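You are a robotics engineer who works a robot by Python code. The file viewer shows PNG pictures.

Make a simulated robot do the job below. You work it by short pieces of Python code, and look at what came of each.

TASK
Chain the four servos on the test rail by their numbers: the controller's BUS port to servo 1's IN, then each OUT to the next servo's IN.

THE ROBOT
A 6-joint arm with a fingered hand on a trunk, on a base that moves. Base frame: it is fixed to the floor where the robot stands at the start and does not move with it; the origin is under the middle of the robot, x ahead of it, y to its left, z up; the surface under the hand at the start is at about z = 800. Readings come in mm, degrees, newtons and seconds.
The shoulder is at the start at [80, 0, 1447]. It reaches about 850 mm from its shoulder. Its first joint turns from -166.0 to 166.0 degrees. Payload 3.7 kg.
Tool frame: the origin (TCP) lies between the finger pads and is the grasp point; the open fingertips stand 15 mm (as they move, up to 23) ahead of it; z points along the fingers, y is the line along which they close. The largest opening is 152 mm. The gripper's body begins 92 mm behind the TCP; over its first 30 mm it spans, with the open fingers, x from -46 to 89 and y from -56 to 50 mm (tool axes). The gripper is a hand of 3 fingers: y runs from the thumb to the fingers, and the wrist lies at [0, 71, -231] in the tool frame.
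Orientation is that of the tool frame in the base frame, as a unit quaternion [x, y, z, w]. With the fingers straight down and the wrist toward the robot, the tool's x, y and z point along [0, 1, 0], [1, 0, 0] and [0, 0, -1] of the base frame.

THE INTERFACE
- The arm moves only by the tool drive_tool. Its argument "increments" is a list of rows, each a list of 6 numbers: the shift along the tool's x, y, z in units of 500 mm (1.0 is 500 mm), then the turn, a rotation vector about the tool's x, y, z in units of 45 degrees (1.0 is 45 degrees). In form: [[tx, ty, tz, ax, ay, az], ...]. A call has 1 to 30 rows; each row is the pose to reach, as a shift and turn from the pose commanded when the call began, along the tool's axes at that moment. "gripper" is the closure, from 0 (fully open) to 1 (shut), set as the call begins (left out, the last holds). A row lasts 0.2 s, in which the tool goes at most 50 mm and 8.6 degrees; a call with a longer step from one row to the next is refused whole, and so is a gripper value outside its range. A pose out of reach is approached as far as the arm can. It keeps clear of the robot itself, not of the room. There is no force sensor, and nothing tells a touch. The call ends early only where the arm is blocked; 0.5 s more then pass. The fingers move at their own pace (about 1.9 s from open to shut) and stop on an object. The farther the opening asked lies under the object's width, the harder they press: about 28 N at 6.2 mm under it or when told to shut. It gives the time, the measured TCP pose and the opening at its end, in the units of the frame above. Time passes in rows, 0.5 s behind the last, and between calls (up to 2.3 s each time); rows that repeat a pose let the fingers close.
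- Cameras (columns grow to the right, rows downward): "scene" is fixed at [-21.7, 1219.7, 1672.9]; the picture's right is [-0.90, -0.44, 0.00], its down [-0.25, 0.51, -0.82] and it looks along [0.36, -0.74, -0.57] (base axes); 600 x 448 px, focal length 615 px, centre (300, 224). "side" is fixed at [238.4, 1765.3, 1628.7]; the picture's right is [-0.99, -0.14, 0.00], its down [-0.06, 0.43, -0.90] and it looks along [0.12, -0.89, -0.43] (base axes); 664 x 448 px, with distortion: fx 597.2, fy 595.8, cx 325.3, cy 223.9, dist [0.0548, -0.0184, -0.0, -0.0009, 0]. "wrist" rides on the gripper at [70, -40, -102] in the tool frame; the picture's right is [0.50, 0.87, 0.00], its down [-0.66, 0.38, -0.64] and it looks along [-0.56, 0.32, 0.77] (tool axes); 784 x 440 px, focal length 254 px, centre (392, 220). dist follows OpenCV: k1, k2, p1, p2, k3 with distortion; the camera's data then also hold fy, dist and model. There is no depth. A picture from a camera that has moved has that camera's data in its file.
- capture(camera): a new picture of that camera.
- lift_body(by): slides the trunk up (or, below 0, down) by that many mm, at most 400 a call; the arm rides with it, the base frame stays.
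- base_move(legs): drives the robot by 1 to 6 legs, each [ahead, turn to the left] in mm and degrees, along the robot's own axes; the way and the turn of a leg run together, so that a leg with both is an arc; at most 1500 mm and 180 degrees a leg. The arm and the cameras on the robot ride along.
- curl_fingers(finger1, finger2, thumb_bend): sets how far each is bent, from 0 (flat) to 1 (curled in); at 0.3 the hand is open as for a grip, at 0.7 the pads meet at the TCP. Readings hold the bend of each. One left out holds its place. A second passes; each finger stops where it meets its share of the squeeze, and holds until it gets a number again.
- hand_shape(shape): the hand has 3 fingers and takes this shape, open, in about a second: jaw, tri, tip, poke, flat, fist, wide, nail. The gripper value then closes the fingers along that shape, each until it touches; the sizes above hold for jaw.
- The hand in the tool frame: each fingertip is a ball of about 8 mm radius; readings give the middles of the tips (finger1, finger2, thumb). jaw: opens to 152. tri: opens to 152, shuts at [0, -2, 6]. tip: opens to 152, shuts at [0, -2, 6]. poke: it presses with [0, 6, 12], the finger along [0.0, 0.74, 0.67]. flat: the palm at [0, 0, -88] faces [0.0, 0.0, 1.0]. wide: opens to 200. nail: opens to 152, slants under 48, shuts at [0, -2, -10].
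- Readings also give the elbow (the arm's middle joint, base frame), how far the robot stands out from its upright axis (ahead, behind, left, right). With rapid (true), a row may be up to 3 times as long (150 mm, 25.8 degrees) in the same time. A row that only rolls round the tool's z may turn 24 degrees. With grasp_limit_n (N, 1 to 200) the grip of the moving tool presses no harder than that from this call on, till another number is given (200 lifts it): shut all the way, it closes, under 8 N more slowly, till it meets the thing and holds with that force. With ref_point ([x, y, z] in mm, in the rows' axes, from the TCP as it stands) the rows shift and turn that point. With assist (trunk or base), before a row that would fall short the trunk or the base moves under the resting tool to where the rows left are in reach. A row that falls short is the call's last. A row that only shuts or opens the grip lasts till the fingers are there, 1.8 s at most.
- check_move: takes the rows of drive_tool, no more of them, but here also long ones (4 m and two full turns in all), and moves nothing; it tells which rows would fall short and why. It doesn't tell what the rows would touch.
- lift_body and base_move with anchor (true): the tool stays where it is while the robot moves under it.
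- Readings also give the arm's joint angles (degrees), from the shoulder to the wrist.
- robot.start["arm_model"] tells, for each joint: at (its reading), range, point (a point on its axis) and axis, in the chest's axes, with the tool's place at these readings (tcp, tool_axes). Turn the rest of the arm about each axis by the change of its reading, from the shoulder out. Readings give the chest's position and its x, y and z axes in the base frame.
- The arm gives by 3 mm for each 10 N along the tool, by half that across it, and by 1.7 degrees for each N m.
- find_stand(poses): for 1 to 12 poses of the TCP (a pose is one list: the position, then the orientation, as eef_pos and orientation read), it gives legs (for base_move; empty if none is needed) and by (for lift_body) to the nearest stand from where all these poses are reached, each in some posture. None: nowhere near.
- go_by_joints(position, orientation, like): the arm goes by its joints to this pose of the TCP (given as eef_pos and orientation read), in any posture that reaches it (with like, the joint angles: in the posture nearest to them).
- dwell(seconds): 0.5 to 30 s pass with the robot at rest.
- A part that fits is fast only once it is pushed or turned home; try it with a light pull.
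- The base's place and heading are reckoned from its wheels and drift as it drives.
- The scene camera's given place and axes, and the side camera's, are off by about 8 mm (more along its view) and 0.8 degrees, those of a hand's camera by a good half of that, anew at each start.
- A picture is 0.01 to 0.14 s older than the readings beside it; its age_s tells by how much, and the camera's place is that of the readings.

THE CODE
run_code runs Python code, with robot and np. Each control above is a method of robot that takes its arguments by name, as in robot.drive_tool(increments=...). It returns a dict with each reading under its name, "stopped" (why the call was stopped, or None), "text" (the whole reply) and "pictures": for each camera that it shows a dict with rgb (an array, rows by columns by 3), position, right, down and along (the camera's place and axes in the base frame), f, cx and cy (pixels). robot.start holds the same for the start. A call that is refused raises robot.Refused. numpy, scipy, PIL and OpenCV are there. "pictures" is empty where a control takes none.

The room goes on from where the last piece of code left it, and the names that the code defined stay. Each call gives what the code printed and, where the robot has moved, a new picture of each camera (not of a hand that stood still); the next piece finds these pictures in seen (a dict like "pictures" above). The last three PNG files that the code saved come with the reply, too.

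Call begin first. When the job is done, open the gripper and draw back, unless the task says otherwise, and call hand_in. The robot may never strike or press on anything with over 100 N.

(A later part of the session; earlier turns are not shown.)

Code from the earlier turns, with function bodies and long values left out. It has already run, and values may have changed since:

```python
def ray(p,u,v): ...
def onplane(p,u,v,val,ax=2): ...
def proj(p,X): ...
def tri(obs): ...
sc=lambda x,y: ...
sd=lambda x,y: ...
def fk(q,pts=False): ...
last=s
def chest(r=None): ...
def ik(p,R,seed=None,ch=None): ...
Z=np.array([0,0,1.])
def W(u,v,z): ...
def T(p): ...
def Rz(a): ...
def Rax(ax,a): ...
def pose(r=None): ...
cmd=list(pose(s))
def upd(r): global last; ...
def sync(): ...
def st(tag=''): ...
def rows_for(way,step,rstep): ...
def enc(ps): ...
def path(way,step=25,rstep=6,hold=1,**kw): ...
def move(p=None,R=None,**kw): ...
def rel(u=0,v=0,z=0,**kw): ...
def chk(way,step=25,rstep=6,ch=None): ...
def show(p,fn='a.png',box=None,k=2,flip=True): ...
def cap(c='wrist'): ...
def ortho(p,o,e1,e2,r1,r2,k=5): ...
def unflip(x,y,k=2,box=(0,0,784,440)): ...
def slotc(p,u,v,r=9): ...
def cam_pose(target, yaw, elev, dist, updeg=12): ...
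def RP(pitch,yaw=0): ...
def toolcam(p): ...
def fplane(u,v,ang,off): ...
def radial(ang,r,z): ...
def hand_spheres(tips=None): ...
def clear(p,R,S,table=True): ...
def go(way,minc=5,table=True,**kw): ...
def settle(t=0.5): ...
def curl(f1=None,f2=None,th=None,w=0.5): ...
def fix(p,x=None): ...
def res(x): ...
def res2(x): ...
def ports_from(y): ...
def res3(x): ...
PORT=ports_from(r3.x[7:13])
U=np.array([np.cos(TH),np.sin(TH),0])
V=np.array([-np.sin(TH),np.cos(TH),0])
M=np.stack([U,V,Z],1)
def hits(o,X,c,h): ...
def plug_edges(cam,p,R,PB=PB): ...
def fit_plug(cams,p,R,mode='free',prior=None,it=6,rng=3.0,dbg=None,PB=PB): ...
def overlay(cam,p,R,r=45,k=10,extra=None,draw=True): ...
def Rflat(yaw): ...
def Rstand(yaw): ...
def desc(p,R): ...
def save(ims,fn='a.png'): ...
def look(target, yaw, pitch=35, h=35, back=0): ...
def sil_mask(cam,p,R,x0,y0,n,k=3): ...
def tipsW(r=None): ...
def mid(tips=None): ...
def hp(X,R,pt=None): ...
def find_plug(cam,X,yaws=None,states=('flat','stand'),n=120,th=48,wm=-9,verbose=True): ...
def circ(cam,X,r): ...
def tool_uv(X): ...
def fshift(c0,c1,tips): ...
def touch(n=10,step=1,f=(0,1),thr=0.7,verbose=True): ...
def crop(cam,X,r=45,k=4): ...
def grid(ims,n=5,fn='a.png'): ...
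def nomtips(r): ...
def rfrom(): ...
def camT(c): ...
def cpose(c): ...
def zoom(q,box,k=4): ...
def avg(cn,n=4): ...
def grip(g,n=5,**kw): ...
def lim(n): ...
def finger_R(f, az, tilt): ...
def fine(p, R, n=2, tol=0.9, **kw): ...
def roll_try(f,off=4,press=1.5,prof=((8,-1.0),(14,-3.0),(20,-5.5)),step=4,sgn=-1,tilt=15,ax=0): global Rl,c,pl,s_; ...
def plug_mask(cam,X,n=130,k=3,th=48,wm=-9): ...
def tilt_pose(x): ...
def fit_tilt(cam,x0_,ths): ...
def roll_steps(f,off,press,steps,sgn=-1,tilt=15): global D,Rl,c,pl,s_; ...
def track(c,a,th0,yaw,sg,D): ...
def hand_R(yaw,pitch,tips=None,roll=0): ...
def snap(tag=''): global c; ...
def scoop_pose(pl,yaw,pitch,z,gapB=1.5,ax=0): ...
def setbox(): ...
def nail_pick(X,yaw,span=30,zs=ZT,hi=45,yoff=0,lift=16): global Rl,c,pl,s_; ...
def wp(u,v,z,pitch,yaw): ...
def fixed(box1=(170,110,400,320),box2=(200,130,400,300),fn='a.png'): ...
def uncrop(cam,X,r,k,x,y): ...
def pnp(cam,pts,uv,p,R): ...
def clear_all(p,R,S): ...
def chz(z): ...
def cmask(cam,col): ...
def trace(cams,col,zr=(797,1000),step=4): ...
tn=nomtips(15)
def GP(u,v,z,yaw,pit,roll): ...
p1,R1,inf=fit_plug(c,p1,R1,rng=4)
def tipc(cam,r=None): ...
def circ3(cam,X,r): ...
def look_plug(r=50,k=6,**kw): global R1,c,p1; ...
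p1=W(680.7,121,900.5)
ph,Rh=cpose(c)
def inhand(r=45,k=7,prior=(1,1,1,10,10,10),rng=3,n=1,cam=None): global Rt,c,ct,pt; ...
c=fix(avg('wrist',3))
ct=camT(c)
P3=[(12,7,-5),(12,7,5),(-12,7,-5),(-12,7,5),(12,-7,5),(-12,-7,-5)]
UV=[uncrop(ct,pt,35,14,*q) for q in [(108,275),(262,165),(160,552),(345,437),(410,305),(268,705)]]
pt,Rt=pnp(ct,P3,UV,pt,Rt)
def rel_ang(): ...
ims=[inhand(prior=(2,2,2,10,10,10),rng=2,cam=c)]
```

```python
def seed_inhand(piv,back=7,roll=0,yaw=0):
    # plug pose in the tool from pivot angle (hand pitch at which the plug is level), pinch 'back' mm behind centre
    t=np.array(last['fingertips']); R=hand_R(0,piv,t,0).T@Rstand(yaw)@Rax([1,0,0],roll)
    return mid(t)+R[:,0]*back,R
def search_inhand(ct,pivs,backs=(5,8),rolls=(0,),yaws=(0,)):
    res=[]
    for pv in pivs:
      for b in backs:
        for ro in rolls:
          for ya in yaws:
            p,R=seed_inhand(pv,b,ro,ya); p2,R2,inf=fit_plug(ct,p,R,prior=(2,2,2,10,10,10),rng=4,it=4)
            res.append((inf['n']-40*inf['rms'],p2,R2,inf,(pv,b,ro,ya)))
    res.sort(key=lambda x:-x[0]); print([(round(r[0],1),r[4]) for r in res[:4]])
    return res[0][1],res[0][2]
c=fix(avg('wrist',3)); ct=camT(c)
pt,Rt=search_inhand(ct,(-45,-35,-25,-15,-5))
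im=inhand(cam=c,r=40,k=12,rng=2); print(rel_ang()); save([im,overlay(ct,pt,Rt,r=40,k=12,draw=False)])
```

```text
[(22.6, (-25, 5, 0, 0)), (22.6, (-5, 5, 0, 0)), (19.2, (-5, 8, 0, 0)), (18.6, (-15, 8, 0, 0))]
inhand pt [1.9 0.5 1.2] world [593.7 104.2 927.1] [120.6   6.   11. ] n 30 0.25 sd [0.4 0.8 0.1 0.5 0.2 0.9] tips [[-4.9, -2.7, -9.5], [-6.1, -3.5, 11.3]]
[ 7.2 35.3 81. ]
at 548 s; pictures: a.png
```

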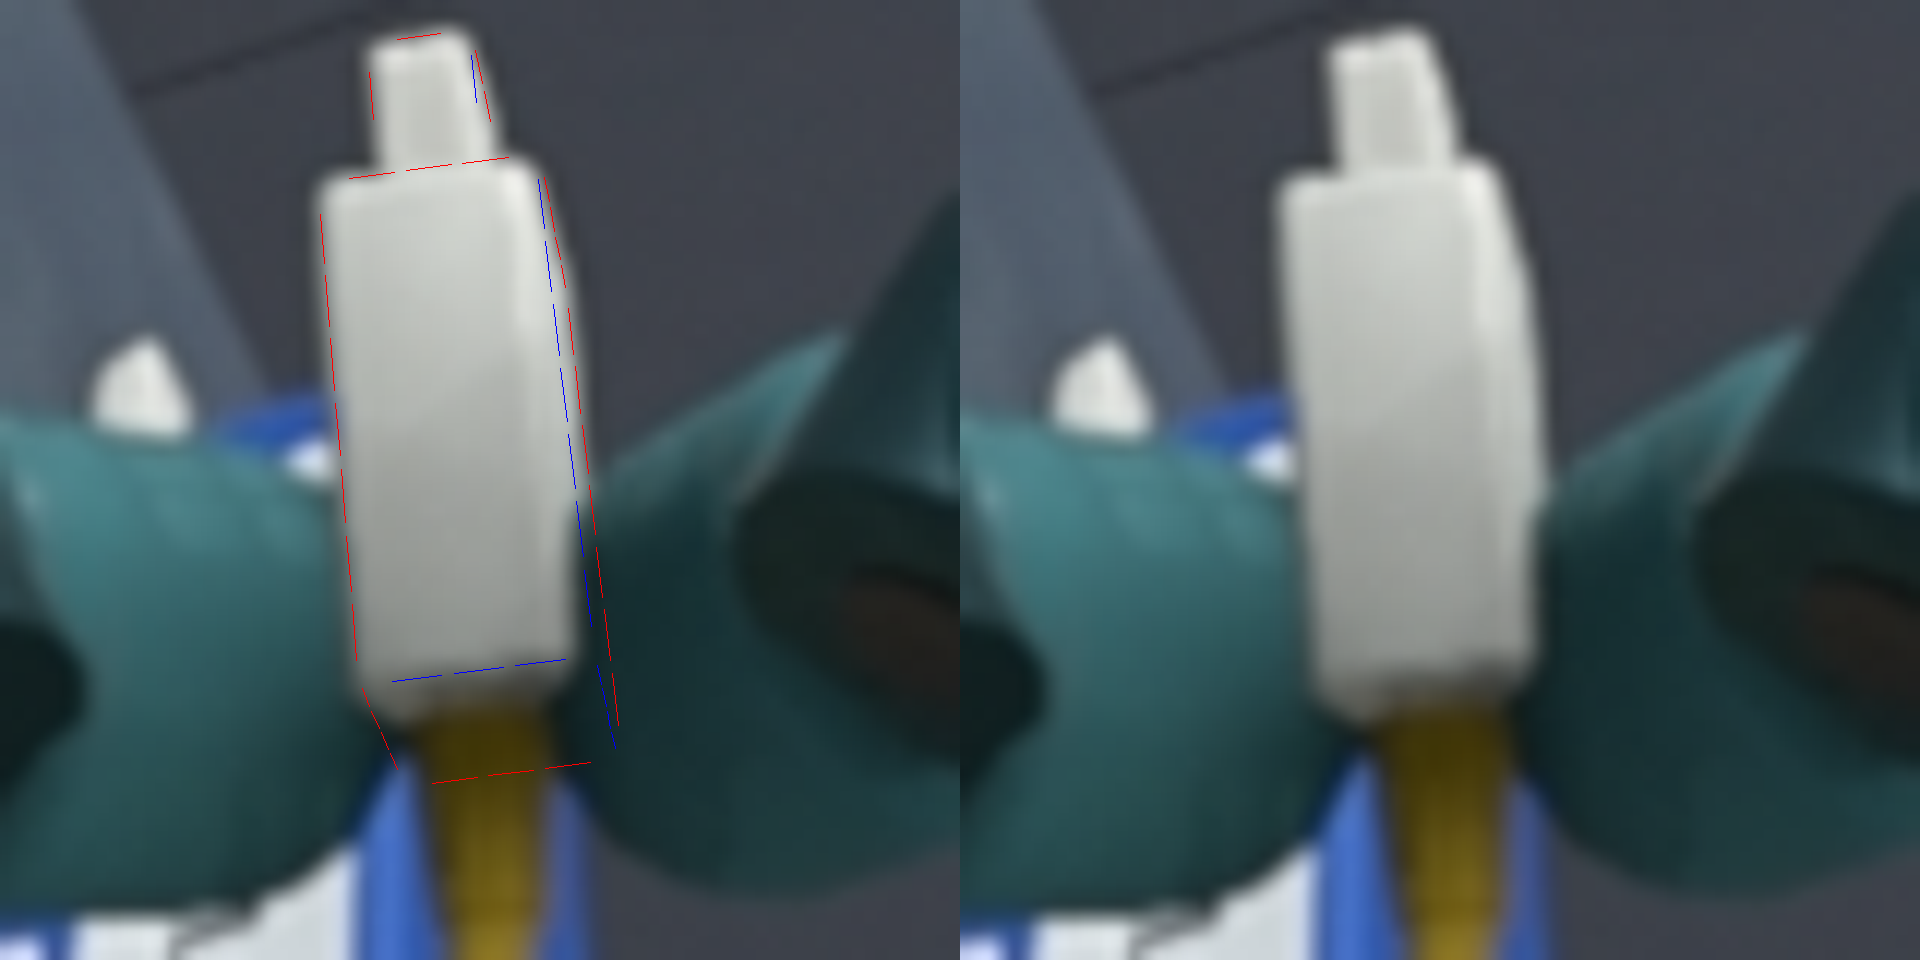

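```python
way=[GP(580,110,915,80,22,-45),GP(565,120,880,65,22,-15),GP(560,130,850,55,25,0),GP(560,135,824,50,30,0)]
chk(way); go(way,step=15); settle(); st()
ims=[inhand(prior=(1,1,1,10,10,10),rng=3)]; print(rel_ang(),last['fingertips'])
save(ims); fixed(fn='b.png')
```

```text
chk worst 0.0 margin 14.4 end [-34.7   22.46   0.    97.88 -25.21 -95.3  -89.67]
 t 552.1 T [561.96 135.94 832.2 ] err [-0.29 -1.74 -0.75] rerr [0.13 0.33 0.09] open 5.9 q [-34.5  22.6   0.   98.  -24.9 -95.6 -89.9] chest [0.0, 0.2, 1250.3]
inhand pt [1.2 2.3 3.5] world [562.4 138.8 829.2] [60.1 43.8 73.5] n 29 0.21 sd [0.6 1.1 0.2 0.6 0.4 1.1] tips [[-6.9, 0.3, -9.3], [-7.4, -1.9, 12.2]]
[ 9.2 35.8 75.2] [[11.8, 5.6, 6.7], [-97.7, 57.3, -12.2], [-0.6, -12.0, 4.8]]
at 552 s; pictures: scene, wrist, side, a.png, b.png
```

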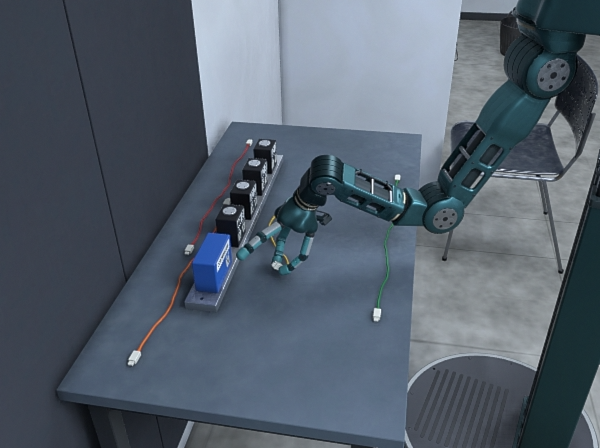

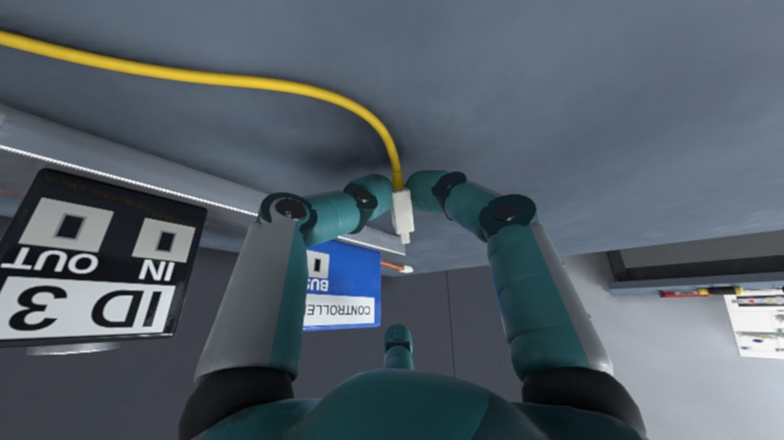

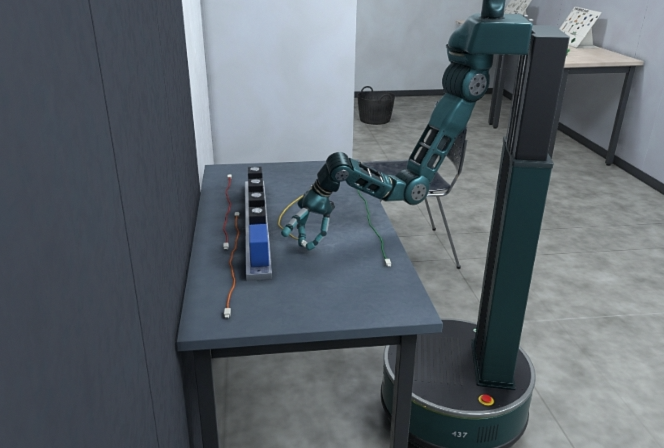

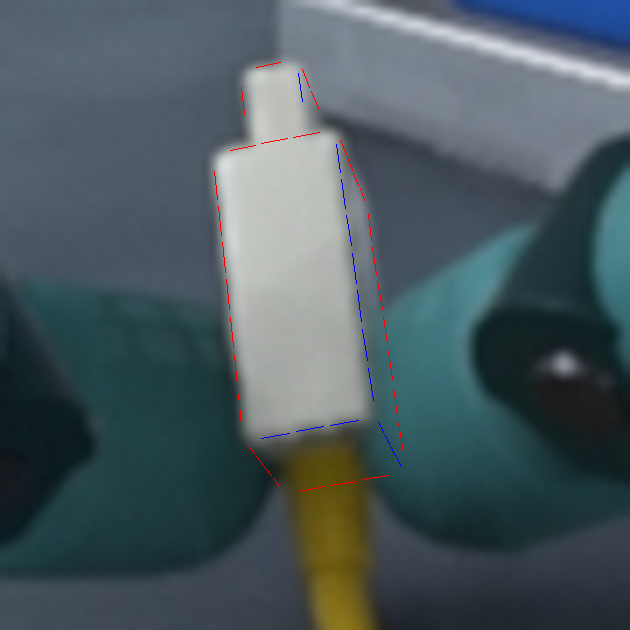

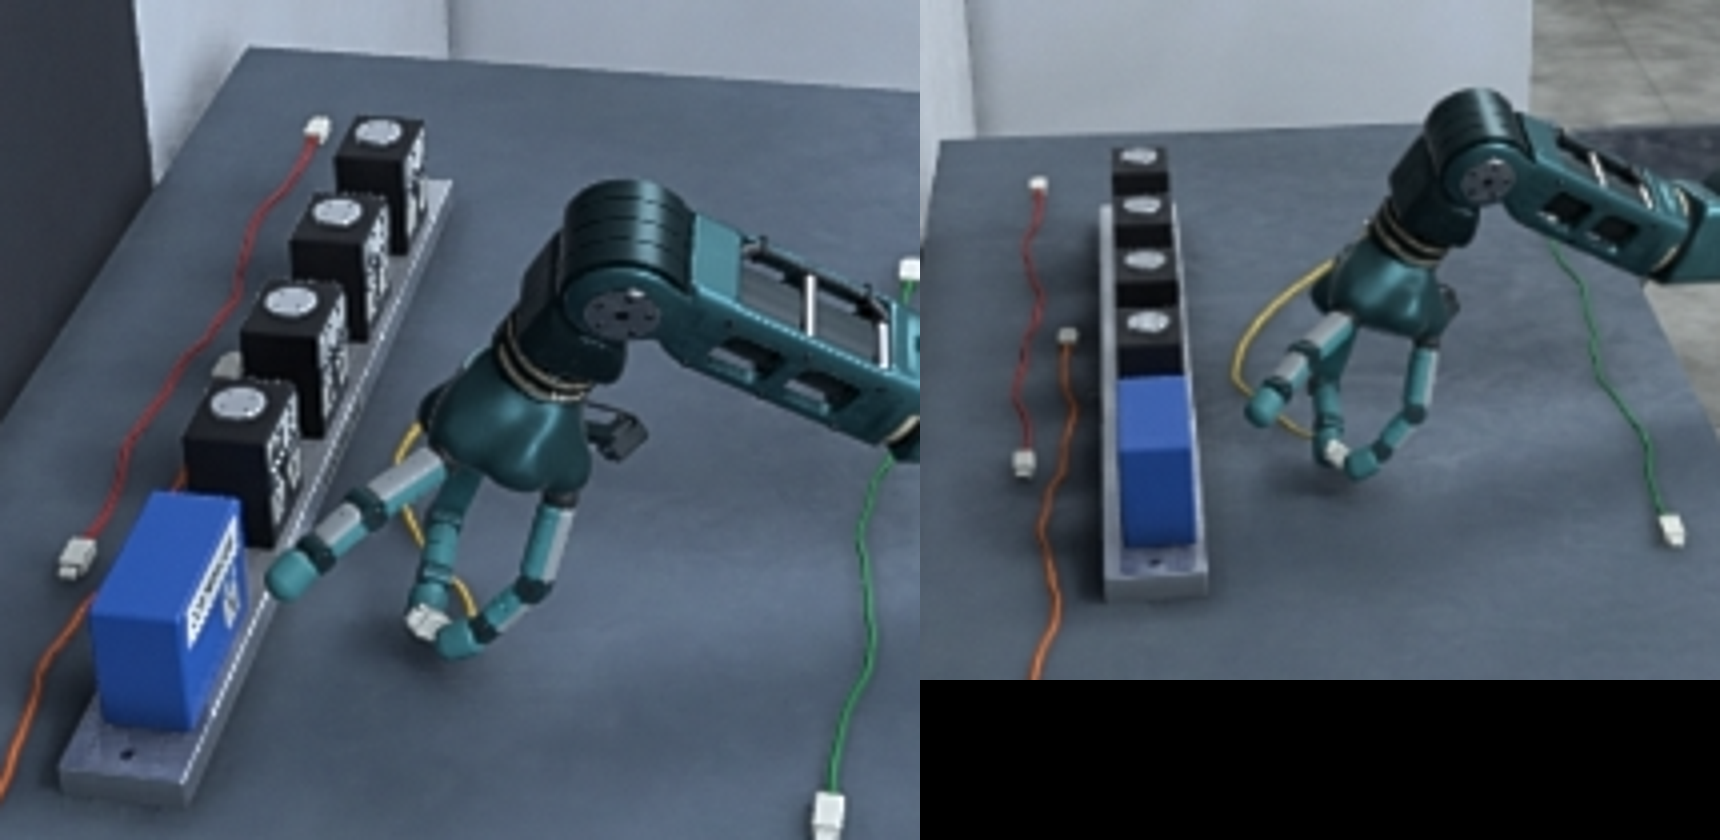

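```python
def refit(pivs=(-15,-5,5,15,25,35),r=40,k=5):
    global pt,Rt,c,ct
    c=fix(cap()); ct=camT(c); pt,Rt=search_inhand(ct,pivs,backs=(6,)); im=inhand(cam=c,r=r,k=k,rng=2,prior=(1,1,1,10,10,10)); print('rel',rel_ang(),last['opening'],last['fingertips'][0],last['fingertips'][2]); return im
rel(z=-5); ims=[]
for n in (6,3,2):
    move(hold=3,grasp_limit_n=n); ims.append(refit())
    if rel_ang()[1]<10: break
save(ims)
```

```text
[(21.0, (25, 6, 0, 0)), (12.2, (-5, 6, 0, 0)), (11.0, (5, 6, 0, 0)), (2.0, (-15, 6, 0, 0))]
inhand pt [-1.2  2.   7. ] world [564.8 141.  824.6] [49.5 41.3 90.6] n 30 0.26 sd [0.5 0.7 0.1 0.4 0.2 1.5] tips [[-7.3, 2.5, -8.9], [-9.3, 2.7, 13.6]]
rel [-0.3 33.2 90.5] 7.2 [9.8, 5.9, 6.0] [0.4, -14.6, 6.3]
[(21.0, (-15, 6, 0, 0)), (21.0, (-5, 6, 0, 0)), (19.0, (15, 6, 0, 0)), (18.0, (5, 6, 0, 0))]
inhand pt [-0.3  1.4  6.3] world [563.9 139.9 824.6] [50.  42.6 90.6] n 34 0.17 sd [0.4 0.8 0.  0.4 0.2 1.1] tips [[-7.4, 1.1, -9.2], [-8.4, 2.0, 13.4]]
rel [ 0.2 34.5 90.6] 7.6 [10.8, 5.6, 6.7] [0.4, -14.6, 6.3]
[(18.0, (25, 6, 0, 0)), (15.0, (-5, 6, 0, 0)), (13.4, (5, 6, 0, 0)), (13.2, (15, 6, 0, 0))]
inhand pt [-3.2  4.5  9.7] world [566.4 144.7 823.6] [53.1 20.2 87.8] n 22 0.29 sd [0.6 0.5 0.1 0.8 0.3 4.2] tips [[-11.8, 1.6, -9.1], [-13.8, 0.9, 14.0]]
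rel [ 3.1 12.2 88.2] 8.4 [11.3, 5.9, 6.2] [0.4, -14.6, 6.3]
at 556 s; pictures: scene, wrist, side, a.png
```

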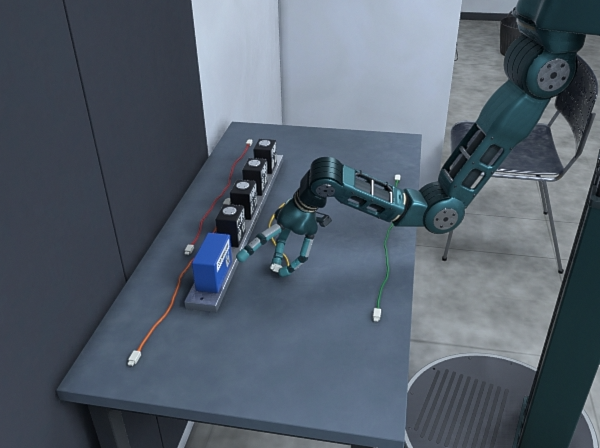

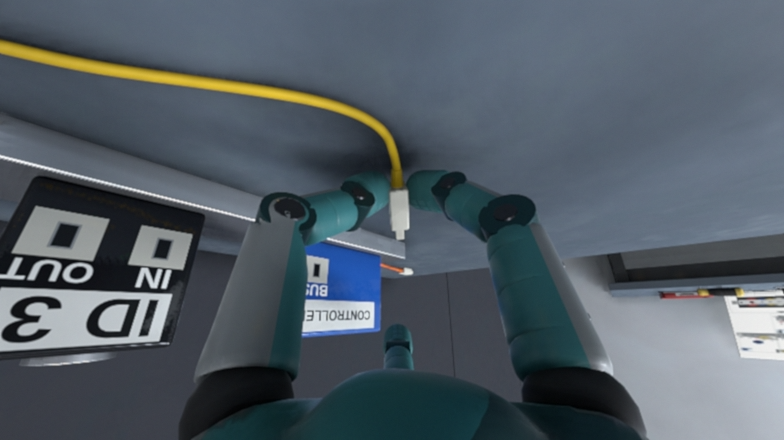

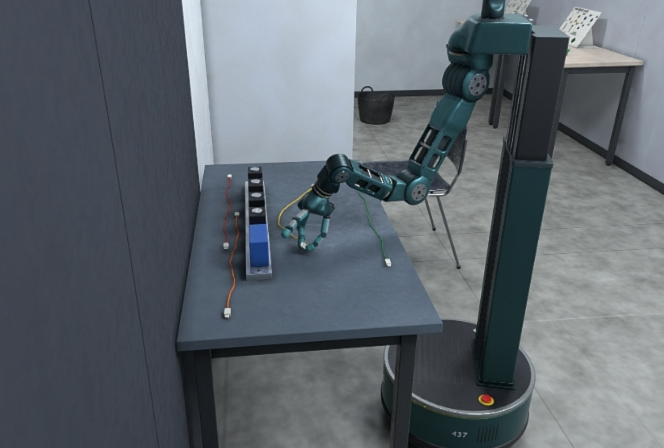

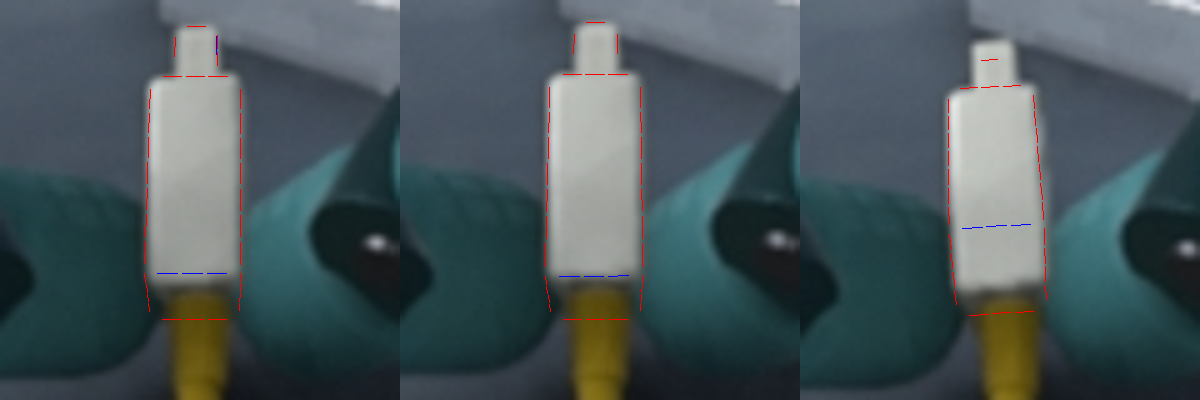

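```python
pt,Rt=seed_inhand(-12,7); ims=[]
go([GP(560,135,819,50,42,0)],minc=3); settle(); ims.append(crop(camT(cap()),pt,r=40,k=5))
go([GP(560,135,814,50,42,0)],minc=3); settle(); ims.append(crop(camT(cap()),pt,r=40,k=5))
move(hold=4,grasp_limit_n=1); ims.append(crop(camT(cap()),pt,r=40,k=5)); st()
ims.append(refit())
save(ims)
```

```text
t 559.3 T [559.6  136.39 823.8 ] err [-1.41  0.19  0.32] rerr [-0.09  0.28  0.17] open 8.9 q [-31.1  14.9   0.  103.1 -17.7 -83.9 -85.3] chest [-0.1, 0.2, 1250.3]
[(11.2, (35, 6, 0, 0)), (6.6, (25, 6, 0, 0)), (6.2, (15, 6, 0, 0)), (5.4, (5, 6, 0, 0))]
inhand pt [2.1 0.9 8.6] world [562.6 141.  816.8] [56.9 21.1 83.7] n 22 0.2 sd [0.7 0.5 0.2 1.6 0.5 0.5] tips [[-4.4, 0.9, -10.2], [-8.3, -1.0, 13.4]]
rel [ 6.5  1.3 86. ] 8.9 [11.3, 6.8, 6.4] [0.4, -14.6, 6.3]
at 559 s; pictures: scene, wrist, side, a.png
```

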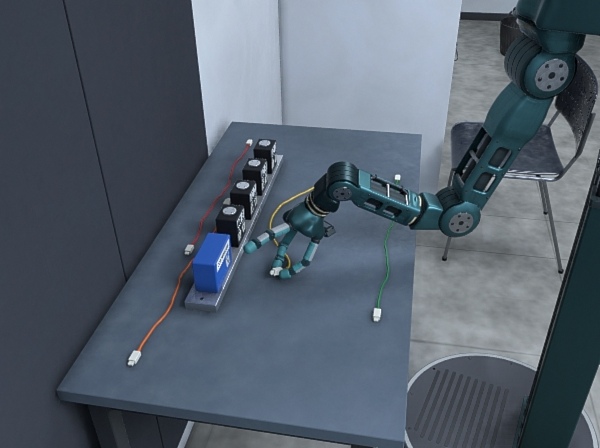

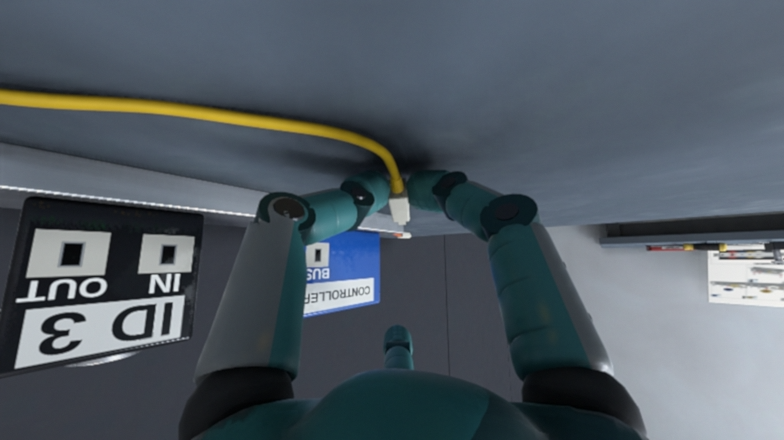

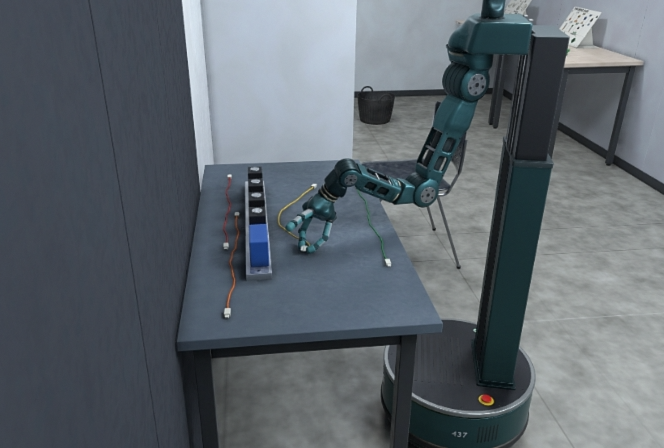

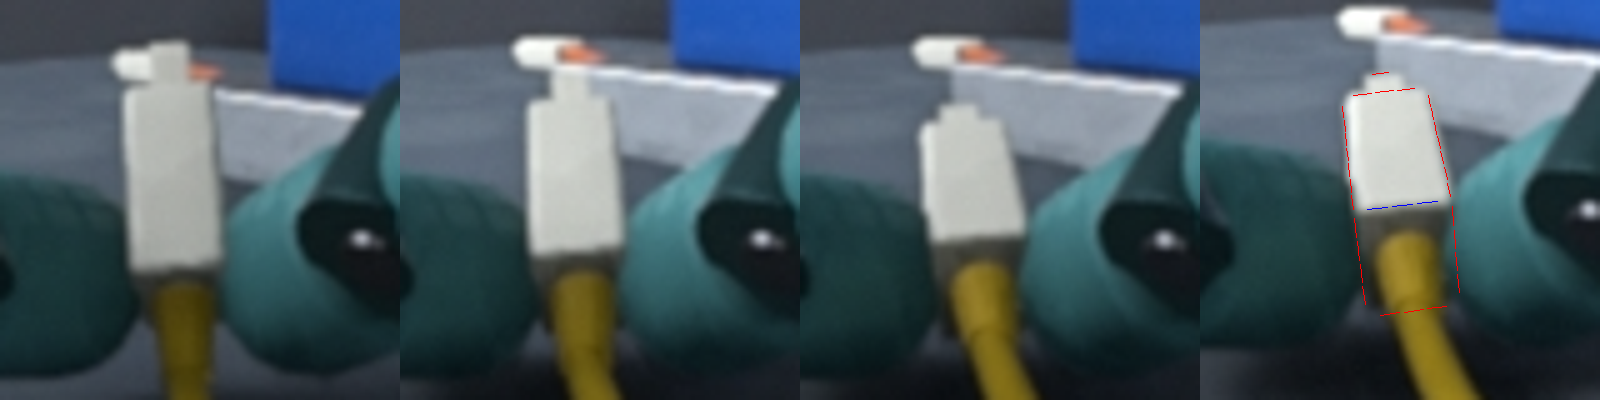

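```python
move(hold=4,grasp_limit_n=10); rel(z=12); settle(); ims=[inhand(k=6)]; print(rel_ang(),last['opening'],last['fingertips'])
def PP(X,yaw=0,pit=0,roll=90):
    # hand pose that puts the held plug's nose tip at X with the given attitude
    Rw=M@Rz(yaw)@Rax([0,1,0],-pit)@Rax([1,0,0],roll); R=Rw@Rt.T
    return np.array(X)-R@(pt+Rt[:,0]*20),R
way=[GP(575,150,840,25,30,0),PP(PORT['bus']-40*U)]
chk(way); go(way,step=15); settle(); st()
ims.append(inhand(k=6,n=3)); print(rel_ang()); save(ims,'b.png'); show(c,'a.png',k=2)
```

```text
inhand pt [1.4 1.4 9.1] world [564.3 140.6 828.8] [57.5 23.5 81.6] n 21 0.22 sd [0.9 0.5 0.3 2.3 0.5 0.7] tips [[-5.2, 1.7, -10.2], [-9.4, -0.8, 13.3]]
[ 6.9  3.8 84.1] 8.9 [[11.3, 6.8, 6.4], [-98.4, 57.0, -12.1], [0.4, -14.6, 6.3]]
chk worst 21.7 margin 0.0 end [ -39.6    56.65    0.     38.61  -24.24 -115.    -30.83]
Traceback (most recent call last):
  File "code88", line 7, in <module>
    chk(way); go(way,step=15); settle(); st()
              ~~^^^^^^^^^^^^^
  File "code16", line 32, in go
    if c[0]<min(minc,c0[0]-0.3): raise RuntimeError(f'clearance {c}')
                                 ^^^^^^^^^^^^^^^^^^^^^^^^^^^^^^^^^^^^
RuntimeError: clearance (-4.743790496444262, 'ctl')
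at 562 s; pictures: scene, wrist, side
```

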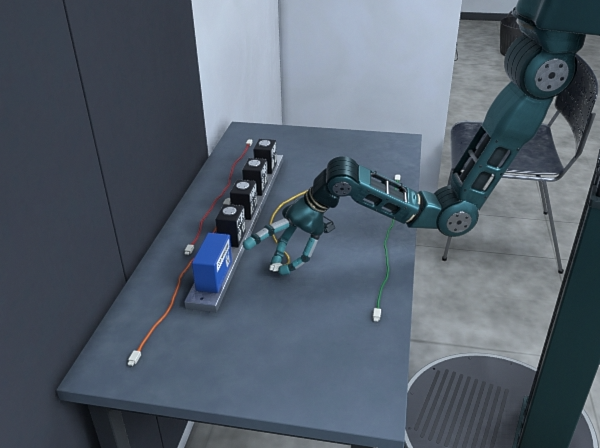

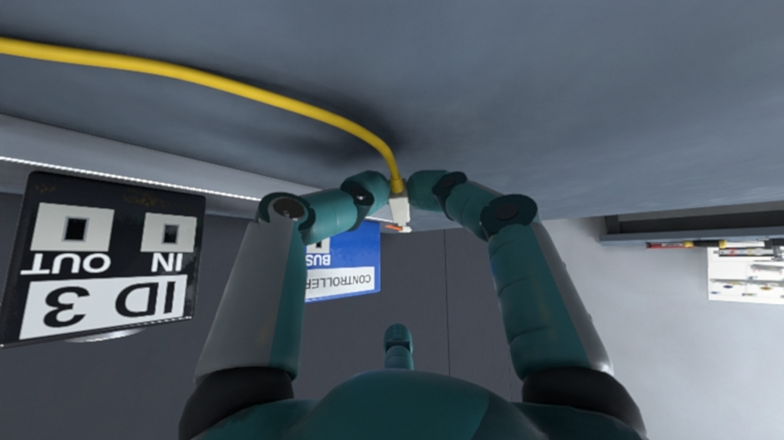

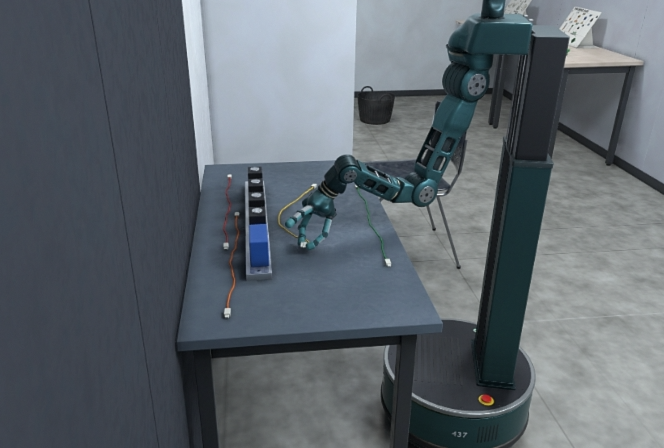

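```python
lim(1)
go([GP(556,135,820,58,49,0),GP(556,135,813,60,49,0)],minc=3); settle(1.5); st()
ims=[refit(pivs=(20,28,36,44),k=6)]
print(clear_all(*cmd,hand_spheres()))
save(ims)
```

```text
t 564.6 T [556.38 134.9  823.1 ] err [ 0.18 -0.44  0.5 ] rerr [0.3  0.37 0.06] open 8.9 q [-24.6  11.9   0.  103.2  -3.7 -73.7 -96. ] chest [-0.1, 0.2, 1250.3]
[(17.4, (44, 6, 0, 0)), (16.4, (20, 6, 0, 0)), (14.4, (28, 6, 0, 0)), (12.8, (36, 6, 0, 0))]
inhand pt [1.2 0.7 9.6] world [560.3 141.  815.7] [65.7 25.1 79.2] n 20 0.19 sd [0.8 0.4 0.2 2.1 0.3 0.6] tips [[-5.5, 2.2, -10.7], [-9.0, -1.7, 12.8]]
rel [ 5.5 -2.  81.6] 8.9 [11.3, 6.8, 6.4] [0.4, -14.6, 6.3]
{'table': 5.9}
at 565 s; pictures: scene, wrist, side, a.png
```

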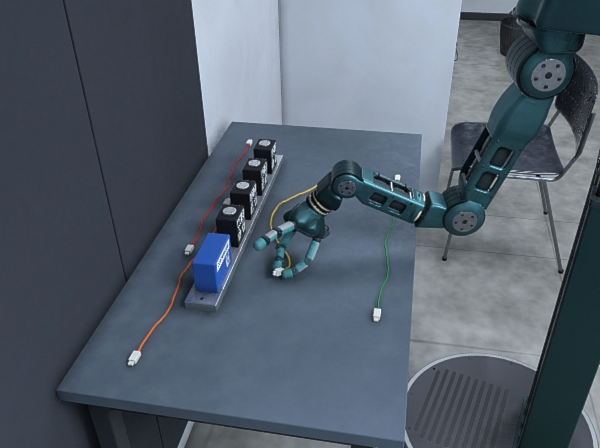

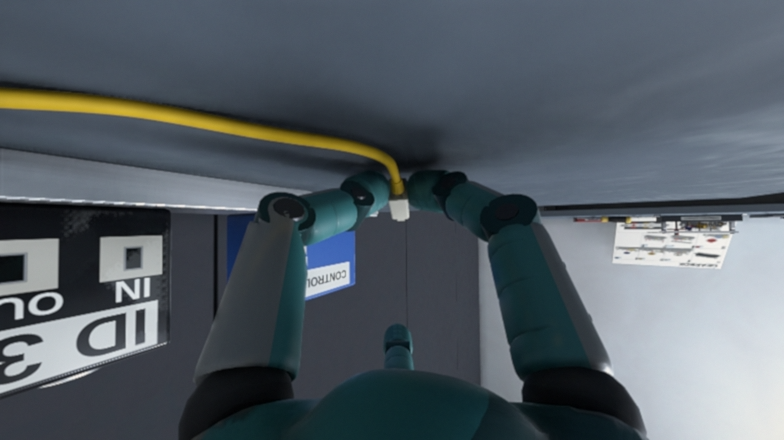

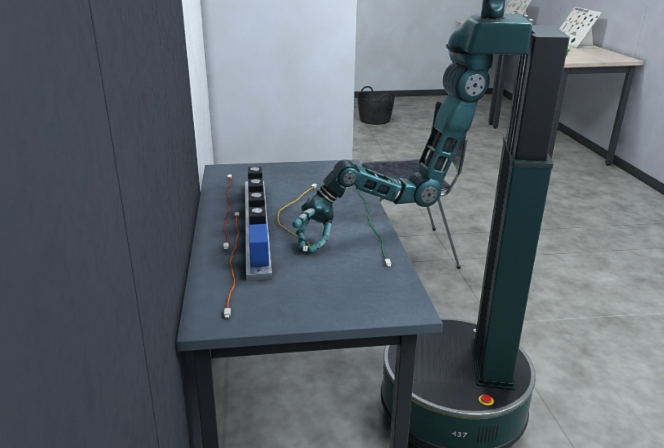

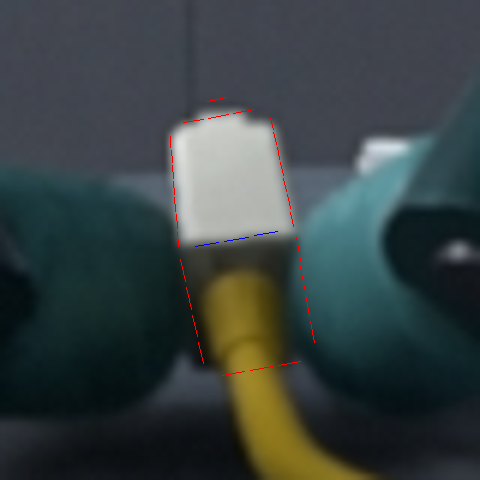

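```python
lim(10); curl(0.76,None,0.683); rel(z=14); settle()
ims=[refit(pivs=(22,28,34),k=6)]
go([GP(560,140,845,40,38,0)],step=15)
for z in (1250,1290,1330):
    print(z,[ (lambda r:(round(r[1],1),r[0].round(0)))(ik(*PP(PORT['bus']-d*U),ch=chz(z))) for d in (40,-8)])
save(ims)
```

```text
bend [0.67, 0.04, 0.68] tips [[10.7, 7.1, 6.3], [-97.7, 57.3, -12.0], [0.1, -10.7, 6.1]]
[(13.0, (34, 6, 0, 0)), (12.2, (22, 6, 0, 0)), (4.2, (28, 6, 0, 0))]
inhand pt [3.5 2.2 7. ] world [557.  139.3 831.9] [67.2 23.  83. ] n 23 0.24 sd [0.8 0.4 0.1 1.  0.4 0.6] tips [[-2.7, -0.4, -8.3], [-5.1, -1.6, 12.2]]
rel [ 7.  -4.1 86.3] 5.9 [10.7, 7.1, 6.3] [0.1, -10.7, 6.1]
1250 [(19.6, array([ -42.,   45.,    0.,   60.,  -30., -115.,  -31.])), (0.0, array([ -40.,   55.,    0.,   42.,  -28., -109.,  -27.]))]
1290 [(0.0, array([ -42.,   42.,    0.,   59.,  -28., -114.,  -28.])), (0.0, array([-40.,  57.,   0.,  29., -27., -99., -22.]))]
1330 [(0.0, array([ -42.,   43.,    0.,   50.,  -27., -106.,  -23.])), (6.7, array([-40.,  60.,   0.,  14., -26., -86., -16.]))]
at 569 s; pictures: scene, wrist, side, a.png
```

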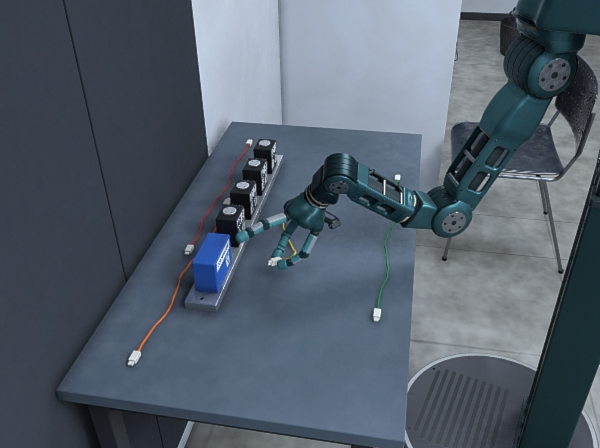

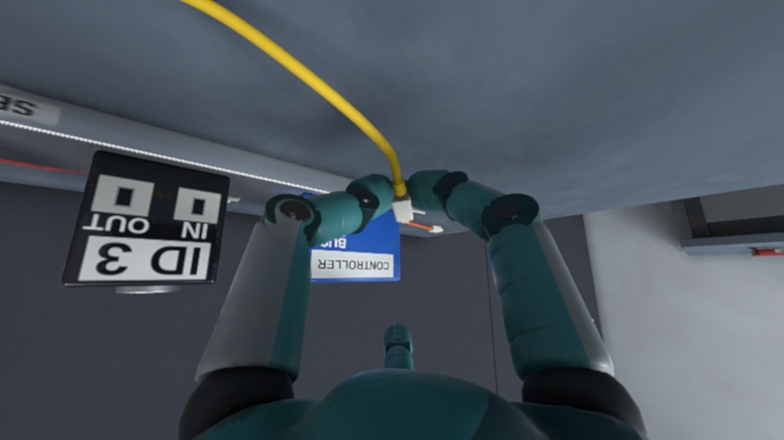

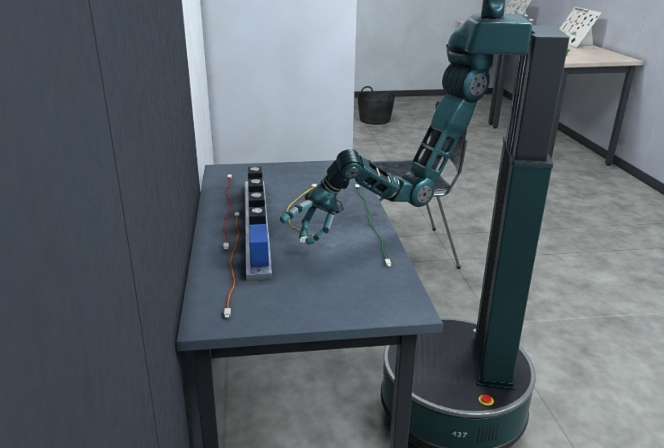

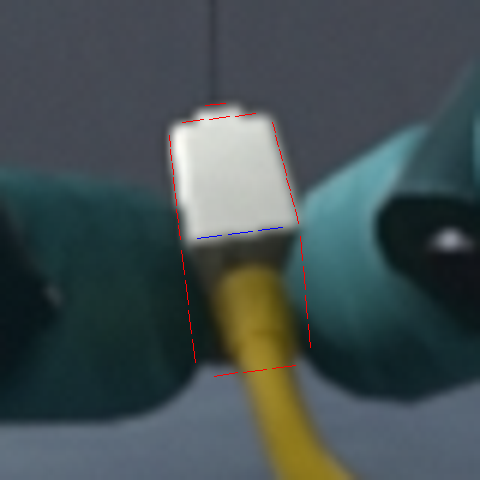

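```python
upd(robot.lift_body(by=52,anchor=True)); settle(); sync(); st()
way=[GP(590,150,856,15,30,0),PP(PORT['bus']-30*U+8*Z),PP(PORT['bus']-25*U)]
chk(way); go(way,step=12,minc=4); settle(); st()
im=inhand(k=10,n=3); print(rel_ang()); show(c,'a.png',k=2)
def slotpoly(X,w=5.5,h=10.5): return np.array([X+a*w/2*V+b*h/2*Z for a,b in((1,1),(1,-1),(-1,-1),(-1,1))])
ph,Rh=cpose(c)
save([overlay(c,Rh@pt+ph,Rh@Rt,r=45,k=10,extra=[slotpoly(PORT['bus']),slotpoly(PORT['bus'],22,22)]),overlay(c,Rh@pt+ph,Rh@Rt,r=45,k=10,draw=False)],'b.png')
```

```text
t 570.9 T [562.49 143.06 857.2 ] err [0. 0. 0.] rerr [0. 0. 0.] open 5.9 q [-36.6  16.7   0.   98.4 -27.  -89.2 -73.3] chest [0.7, -0.9, 1297.0]
chk worst 0.0 margin 3.1 end [ -41.28   45.86    0.     50.57  -27.68 -109.18  -25.65]
 t 573.8 T [619.86 155.63 850.3 ] err [ 0.13 -0.69 -1.64] rerr [-0.07  0.57  0.1 ] open 5.9 q [ -41.    46.2    0.    49.8  -27.5 -109.1  -25.9] chest [0.8, -0.8, 1297.1]
inhand pt [1.7 2.7 8.1] world [624.2 157.8 844.2] [ 1.3  6.7 86. ] n 19 0.22 sd [0.7 0.5 0.1 0.7 0.4 0.5] tips [[-4.5, 1.0, -9.1], [-7.5, -1.2, 11.3]]
[ 8.8  3.  82.5]
at 574 s; pictures: scene, wrist, side, a.png, b.png
```

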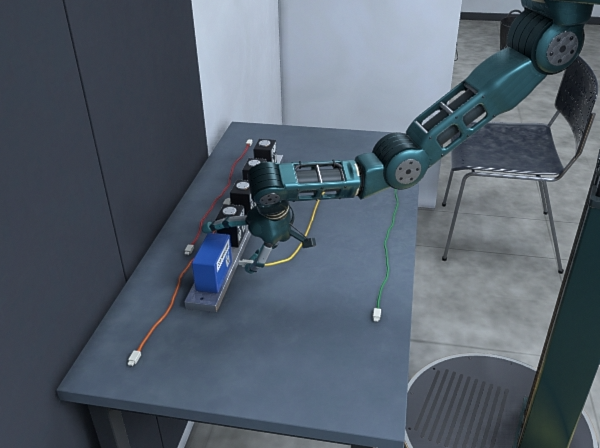

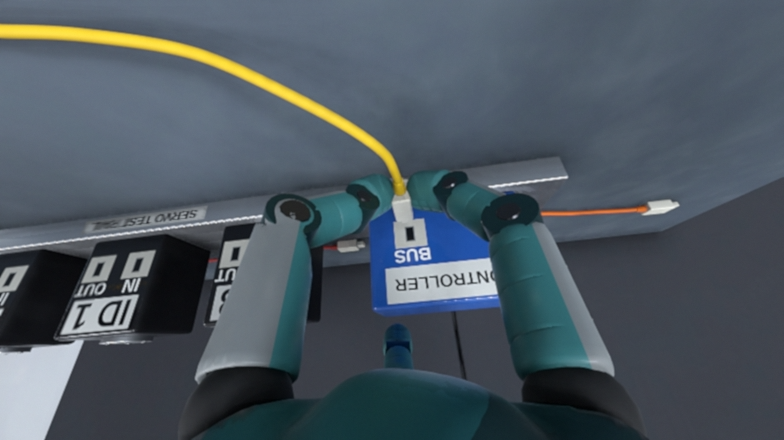

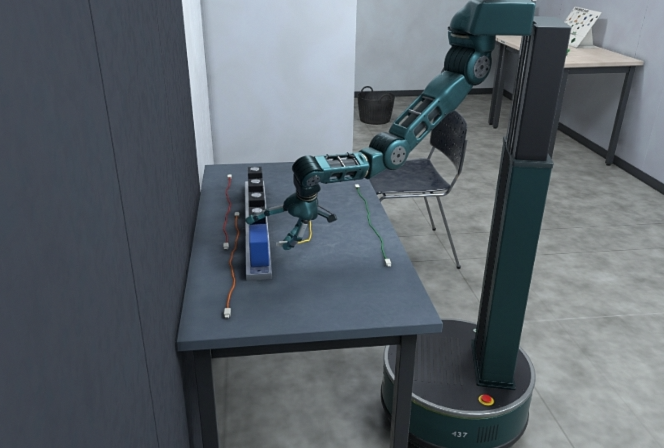

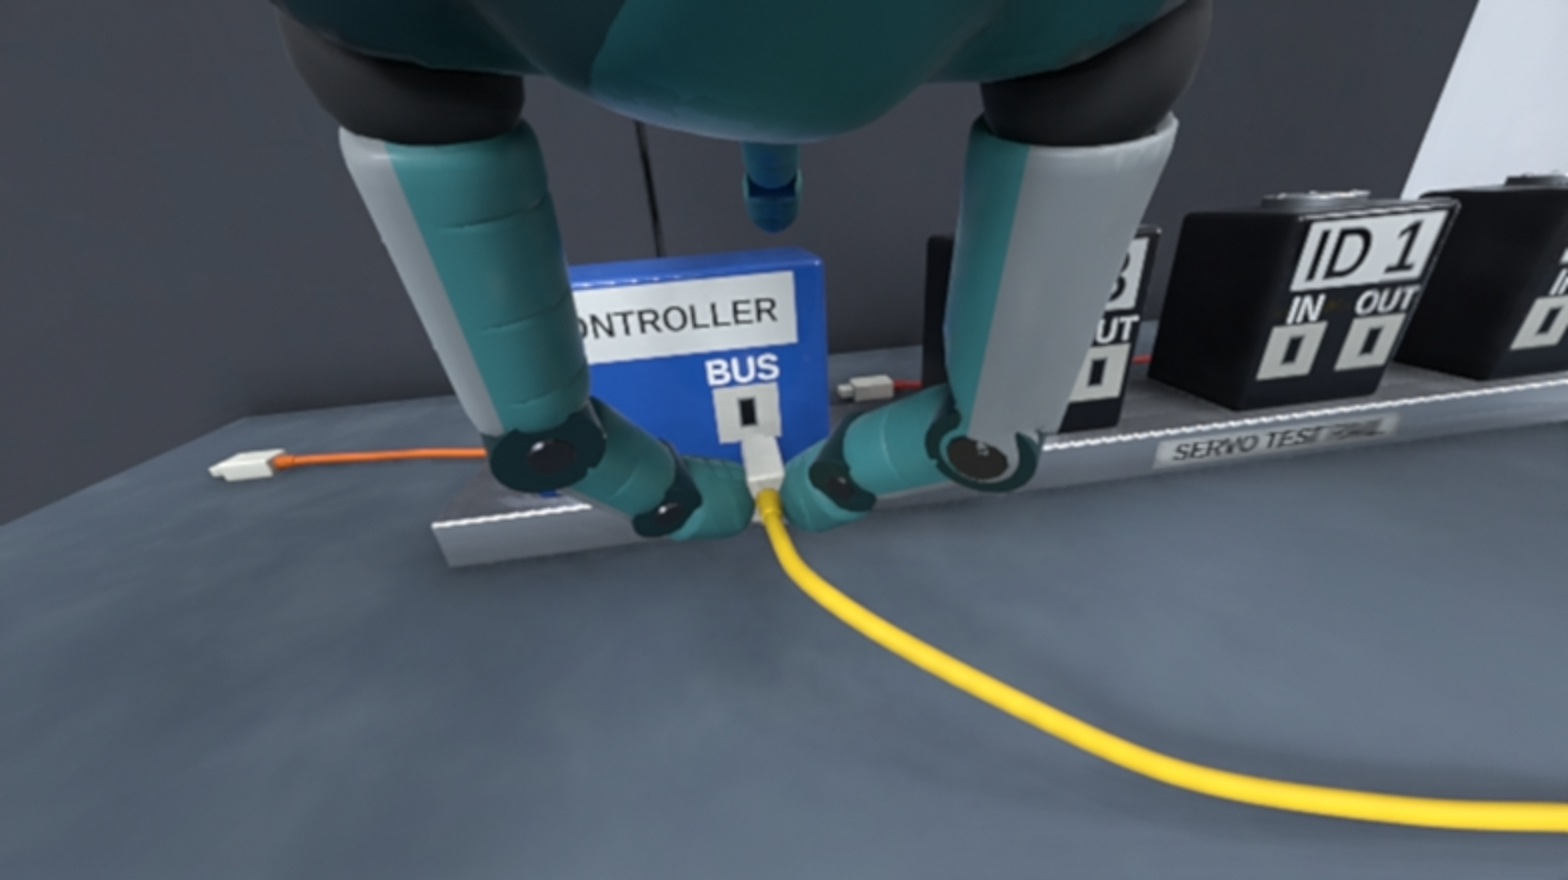

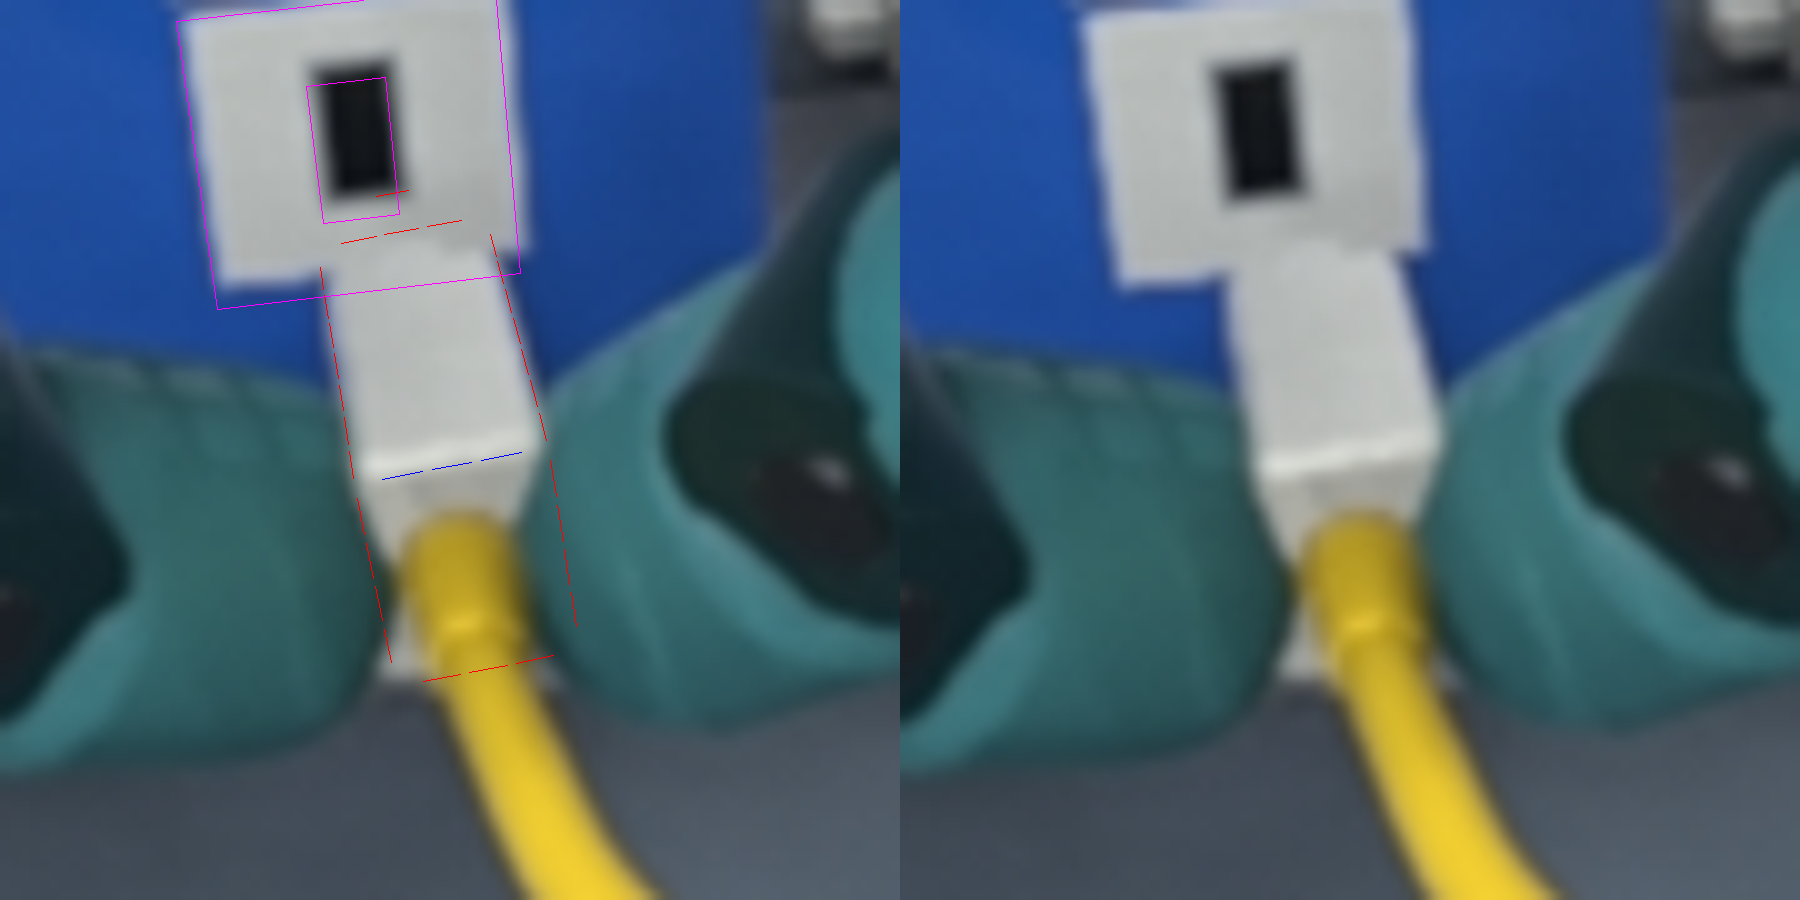

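```python
def slot_meas(cam,X,plane=None):
    u,v=proj(cam,X)[0]; u,v=slotc(cam,u,v,r=10); o,d=ray(cam,u,v); u0=T(X)[0] if plane is None else plane
    return o+d*(u0-o@U)/(d@U),(u,v)
obs=[]
S1,uv=slot_meas(c,PORT['bus']); obs.append((c,*uv)); print(T(S1))
rel(v=28,z=-2); settle(); c=fix(avg('wrist',4)); ct=camT(c)
res=[]
for pv in (20,26,32):
  for b in (4,7,10):
    p,R=seed_inhand(pv,b,-4,7); p2,R2,inf=fit_plug(ct,p,R,prior=(5,5,5,20,20,20),rng=3.5,it=7)
    pt,Rt=p2,R2; print(pv,b,p2.round(1),rel_ang(),inf['n'],inf['rms'],((np.array(last['fingertips'])[[0,2]]-pt)@Rt).round(1).tolist())
    res.append((inf['n']-40*inf['rms'],p2,R2))
_,pt,Rt=max(res,key=lambda x:x[0])
save([overlay(ct,pt,Rt,r=32,k=14),overlay(ct,pt,Rt,r=32,k=14,draw=False)],'b.png')
q=avg('side',6); ph,Rh=pose(); u,v=proj(q,ph)[0]; print(u,v)
save([zoom(q,(int(u)-40,int(v)-30,int(u)+30,int(v)+20),16)],'c.png')
```

```text
[666.5  159.73 846.55]
20 4 [2.2 2.4 8.6] [ 8.3 -0.2 84. ] 18 0.23 [[-4.2, 1.2, -9.0], [-7.0, -0.7, 11.5]]
20 7 [1.9 2.5 8.8] [ 8.3  0.5 83.2] 20 0.35 [[-4.6, 1.4, -9.0], [-7.4, -0.7, 11.4]]
20 10 [0.8 3.2 9.2] [ 8.3 -2.1 81.4] 20 0.25 [[-6.0, 1.4, -9.2], [-8.8, -1.5, 11.1]]
26 4 [2.8 2.  8. ] [ 8.  -1.6 83.9] 20 0.35 [[-3.4, 0.8, -8.9], [-6.1, -1.2, 11.5]]
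26 7 [2.2 2.4 8.6] [ 8.2 -0.2 83.7] 19 0.22 [[-4.3, 1.2, -9.0], [-7.0, -0.7, 11.5]]
26 10 [-0.9  4.5  9.7] [  6.4 -11.1  79.7] 19 0.21 [[-8.2, -0.1, -9.3], [-10.4, -3.9, 11.0]]
32 4 [2.2 2.3 8.5] [ 8.2 -0.2 83.5] 19 0.22 [[-4.2, 1.2, -9.0], [-7.0, -0.8, 11.5]]
32 7 [2.7 2.  8.1] [ 8.  -1.6 83.9] 20 0.35 [[-3.5, 0.9, -8.9], [-6.2, -1.1, 11.5]]
32 10 [-0.8  4.3  9.7] [ 6.8 -9.7 79.2] 20 0.21 [[-8.0, 0.3, -9.3], [-10.3, -3.6, 10.9]]
284.35655215256526 251.344923246982
at 575 s; pictures: scene, wrist, side, b.png, c.png
```

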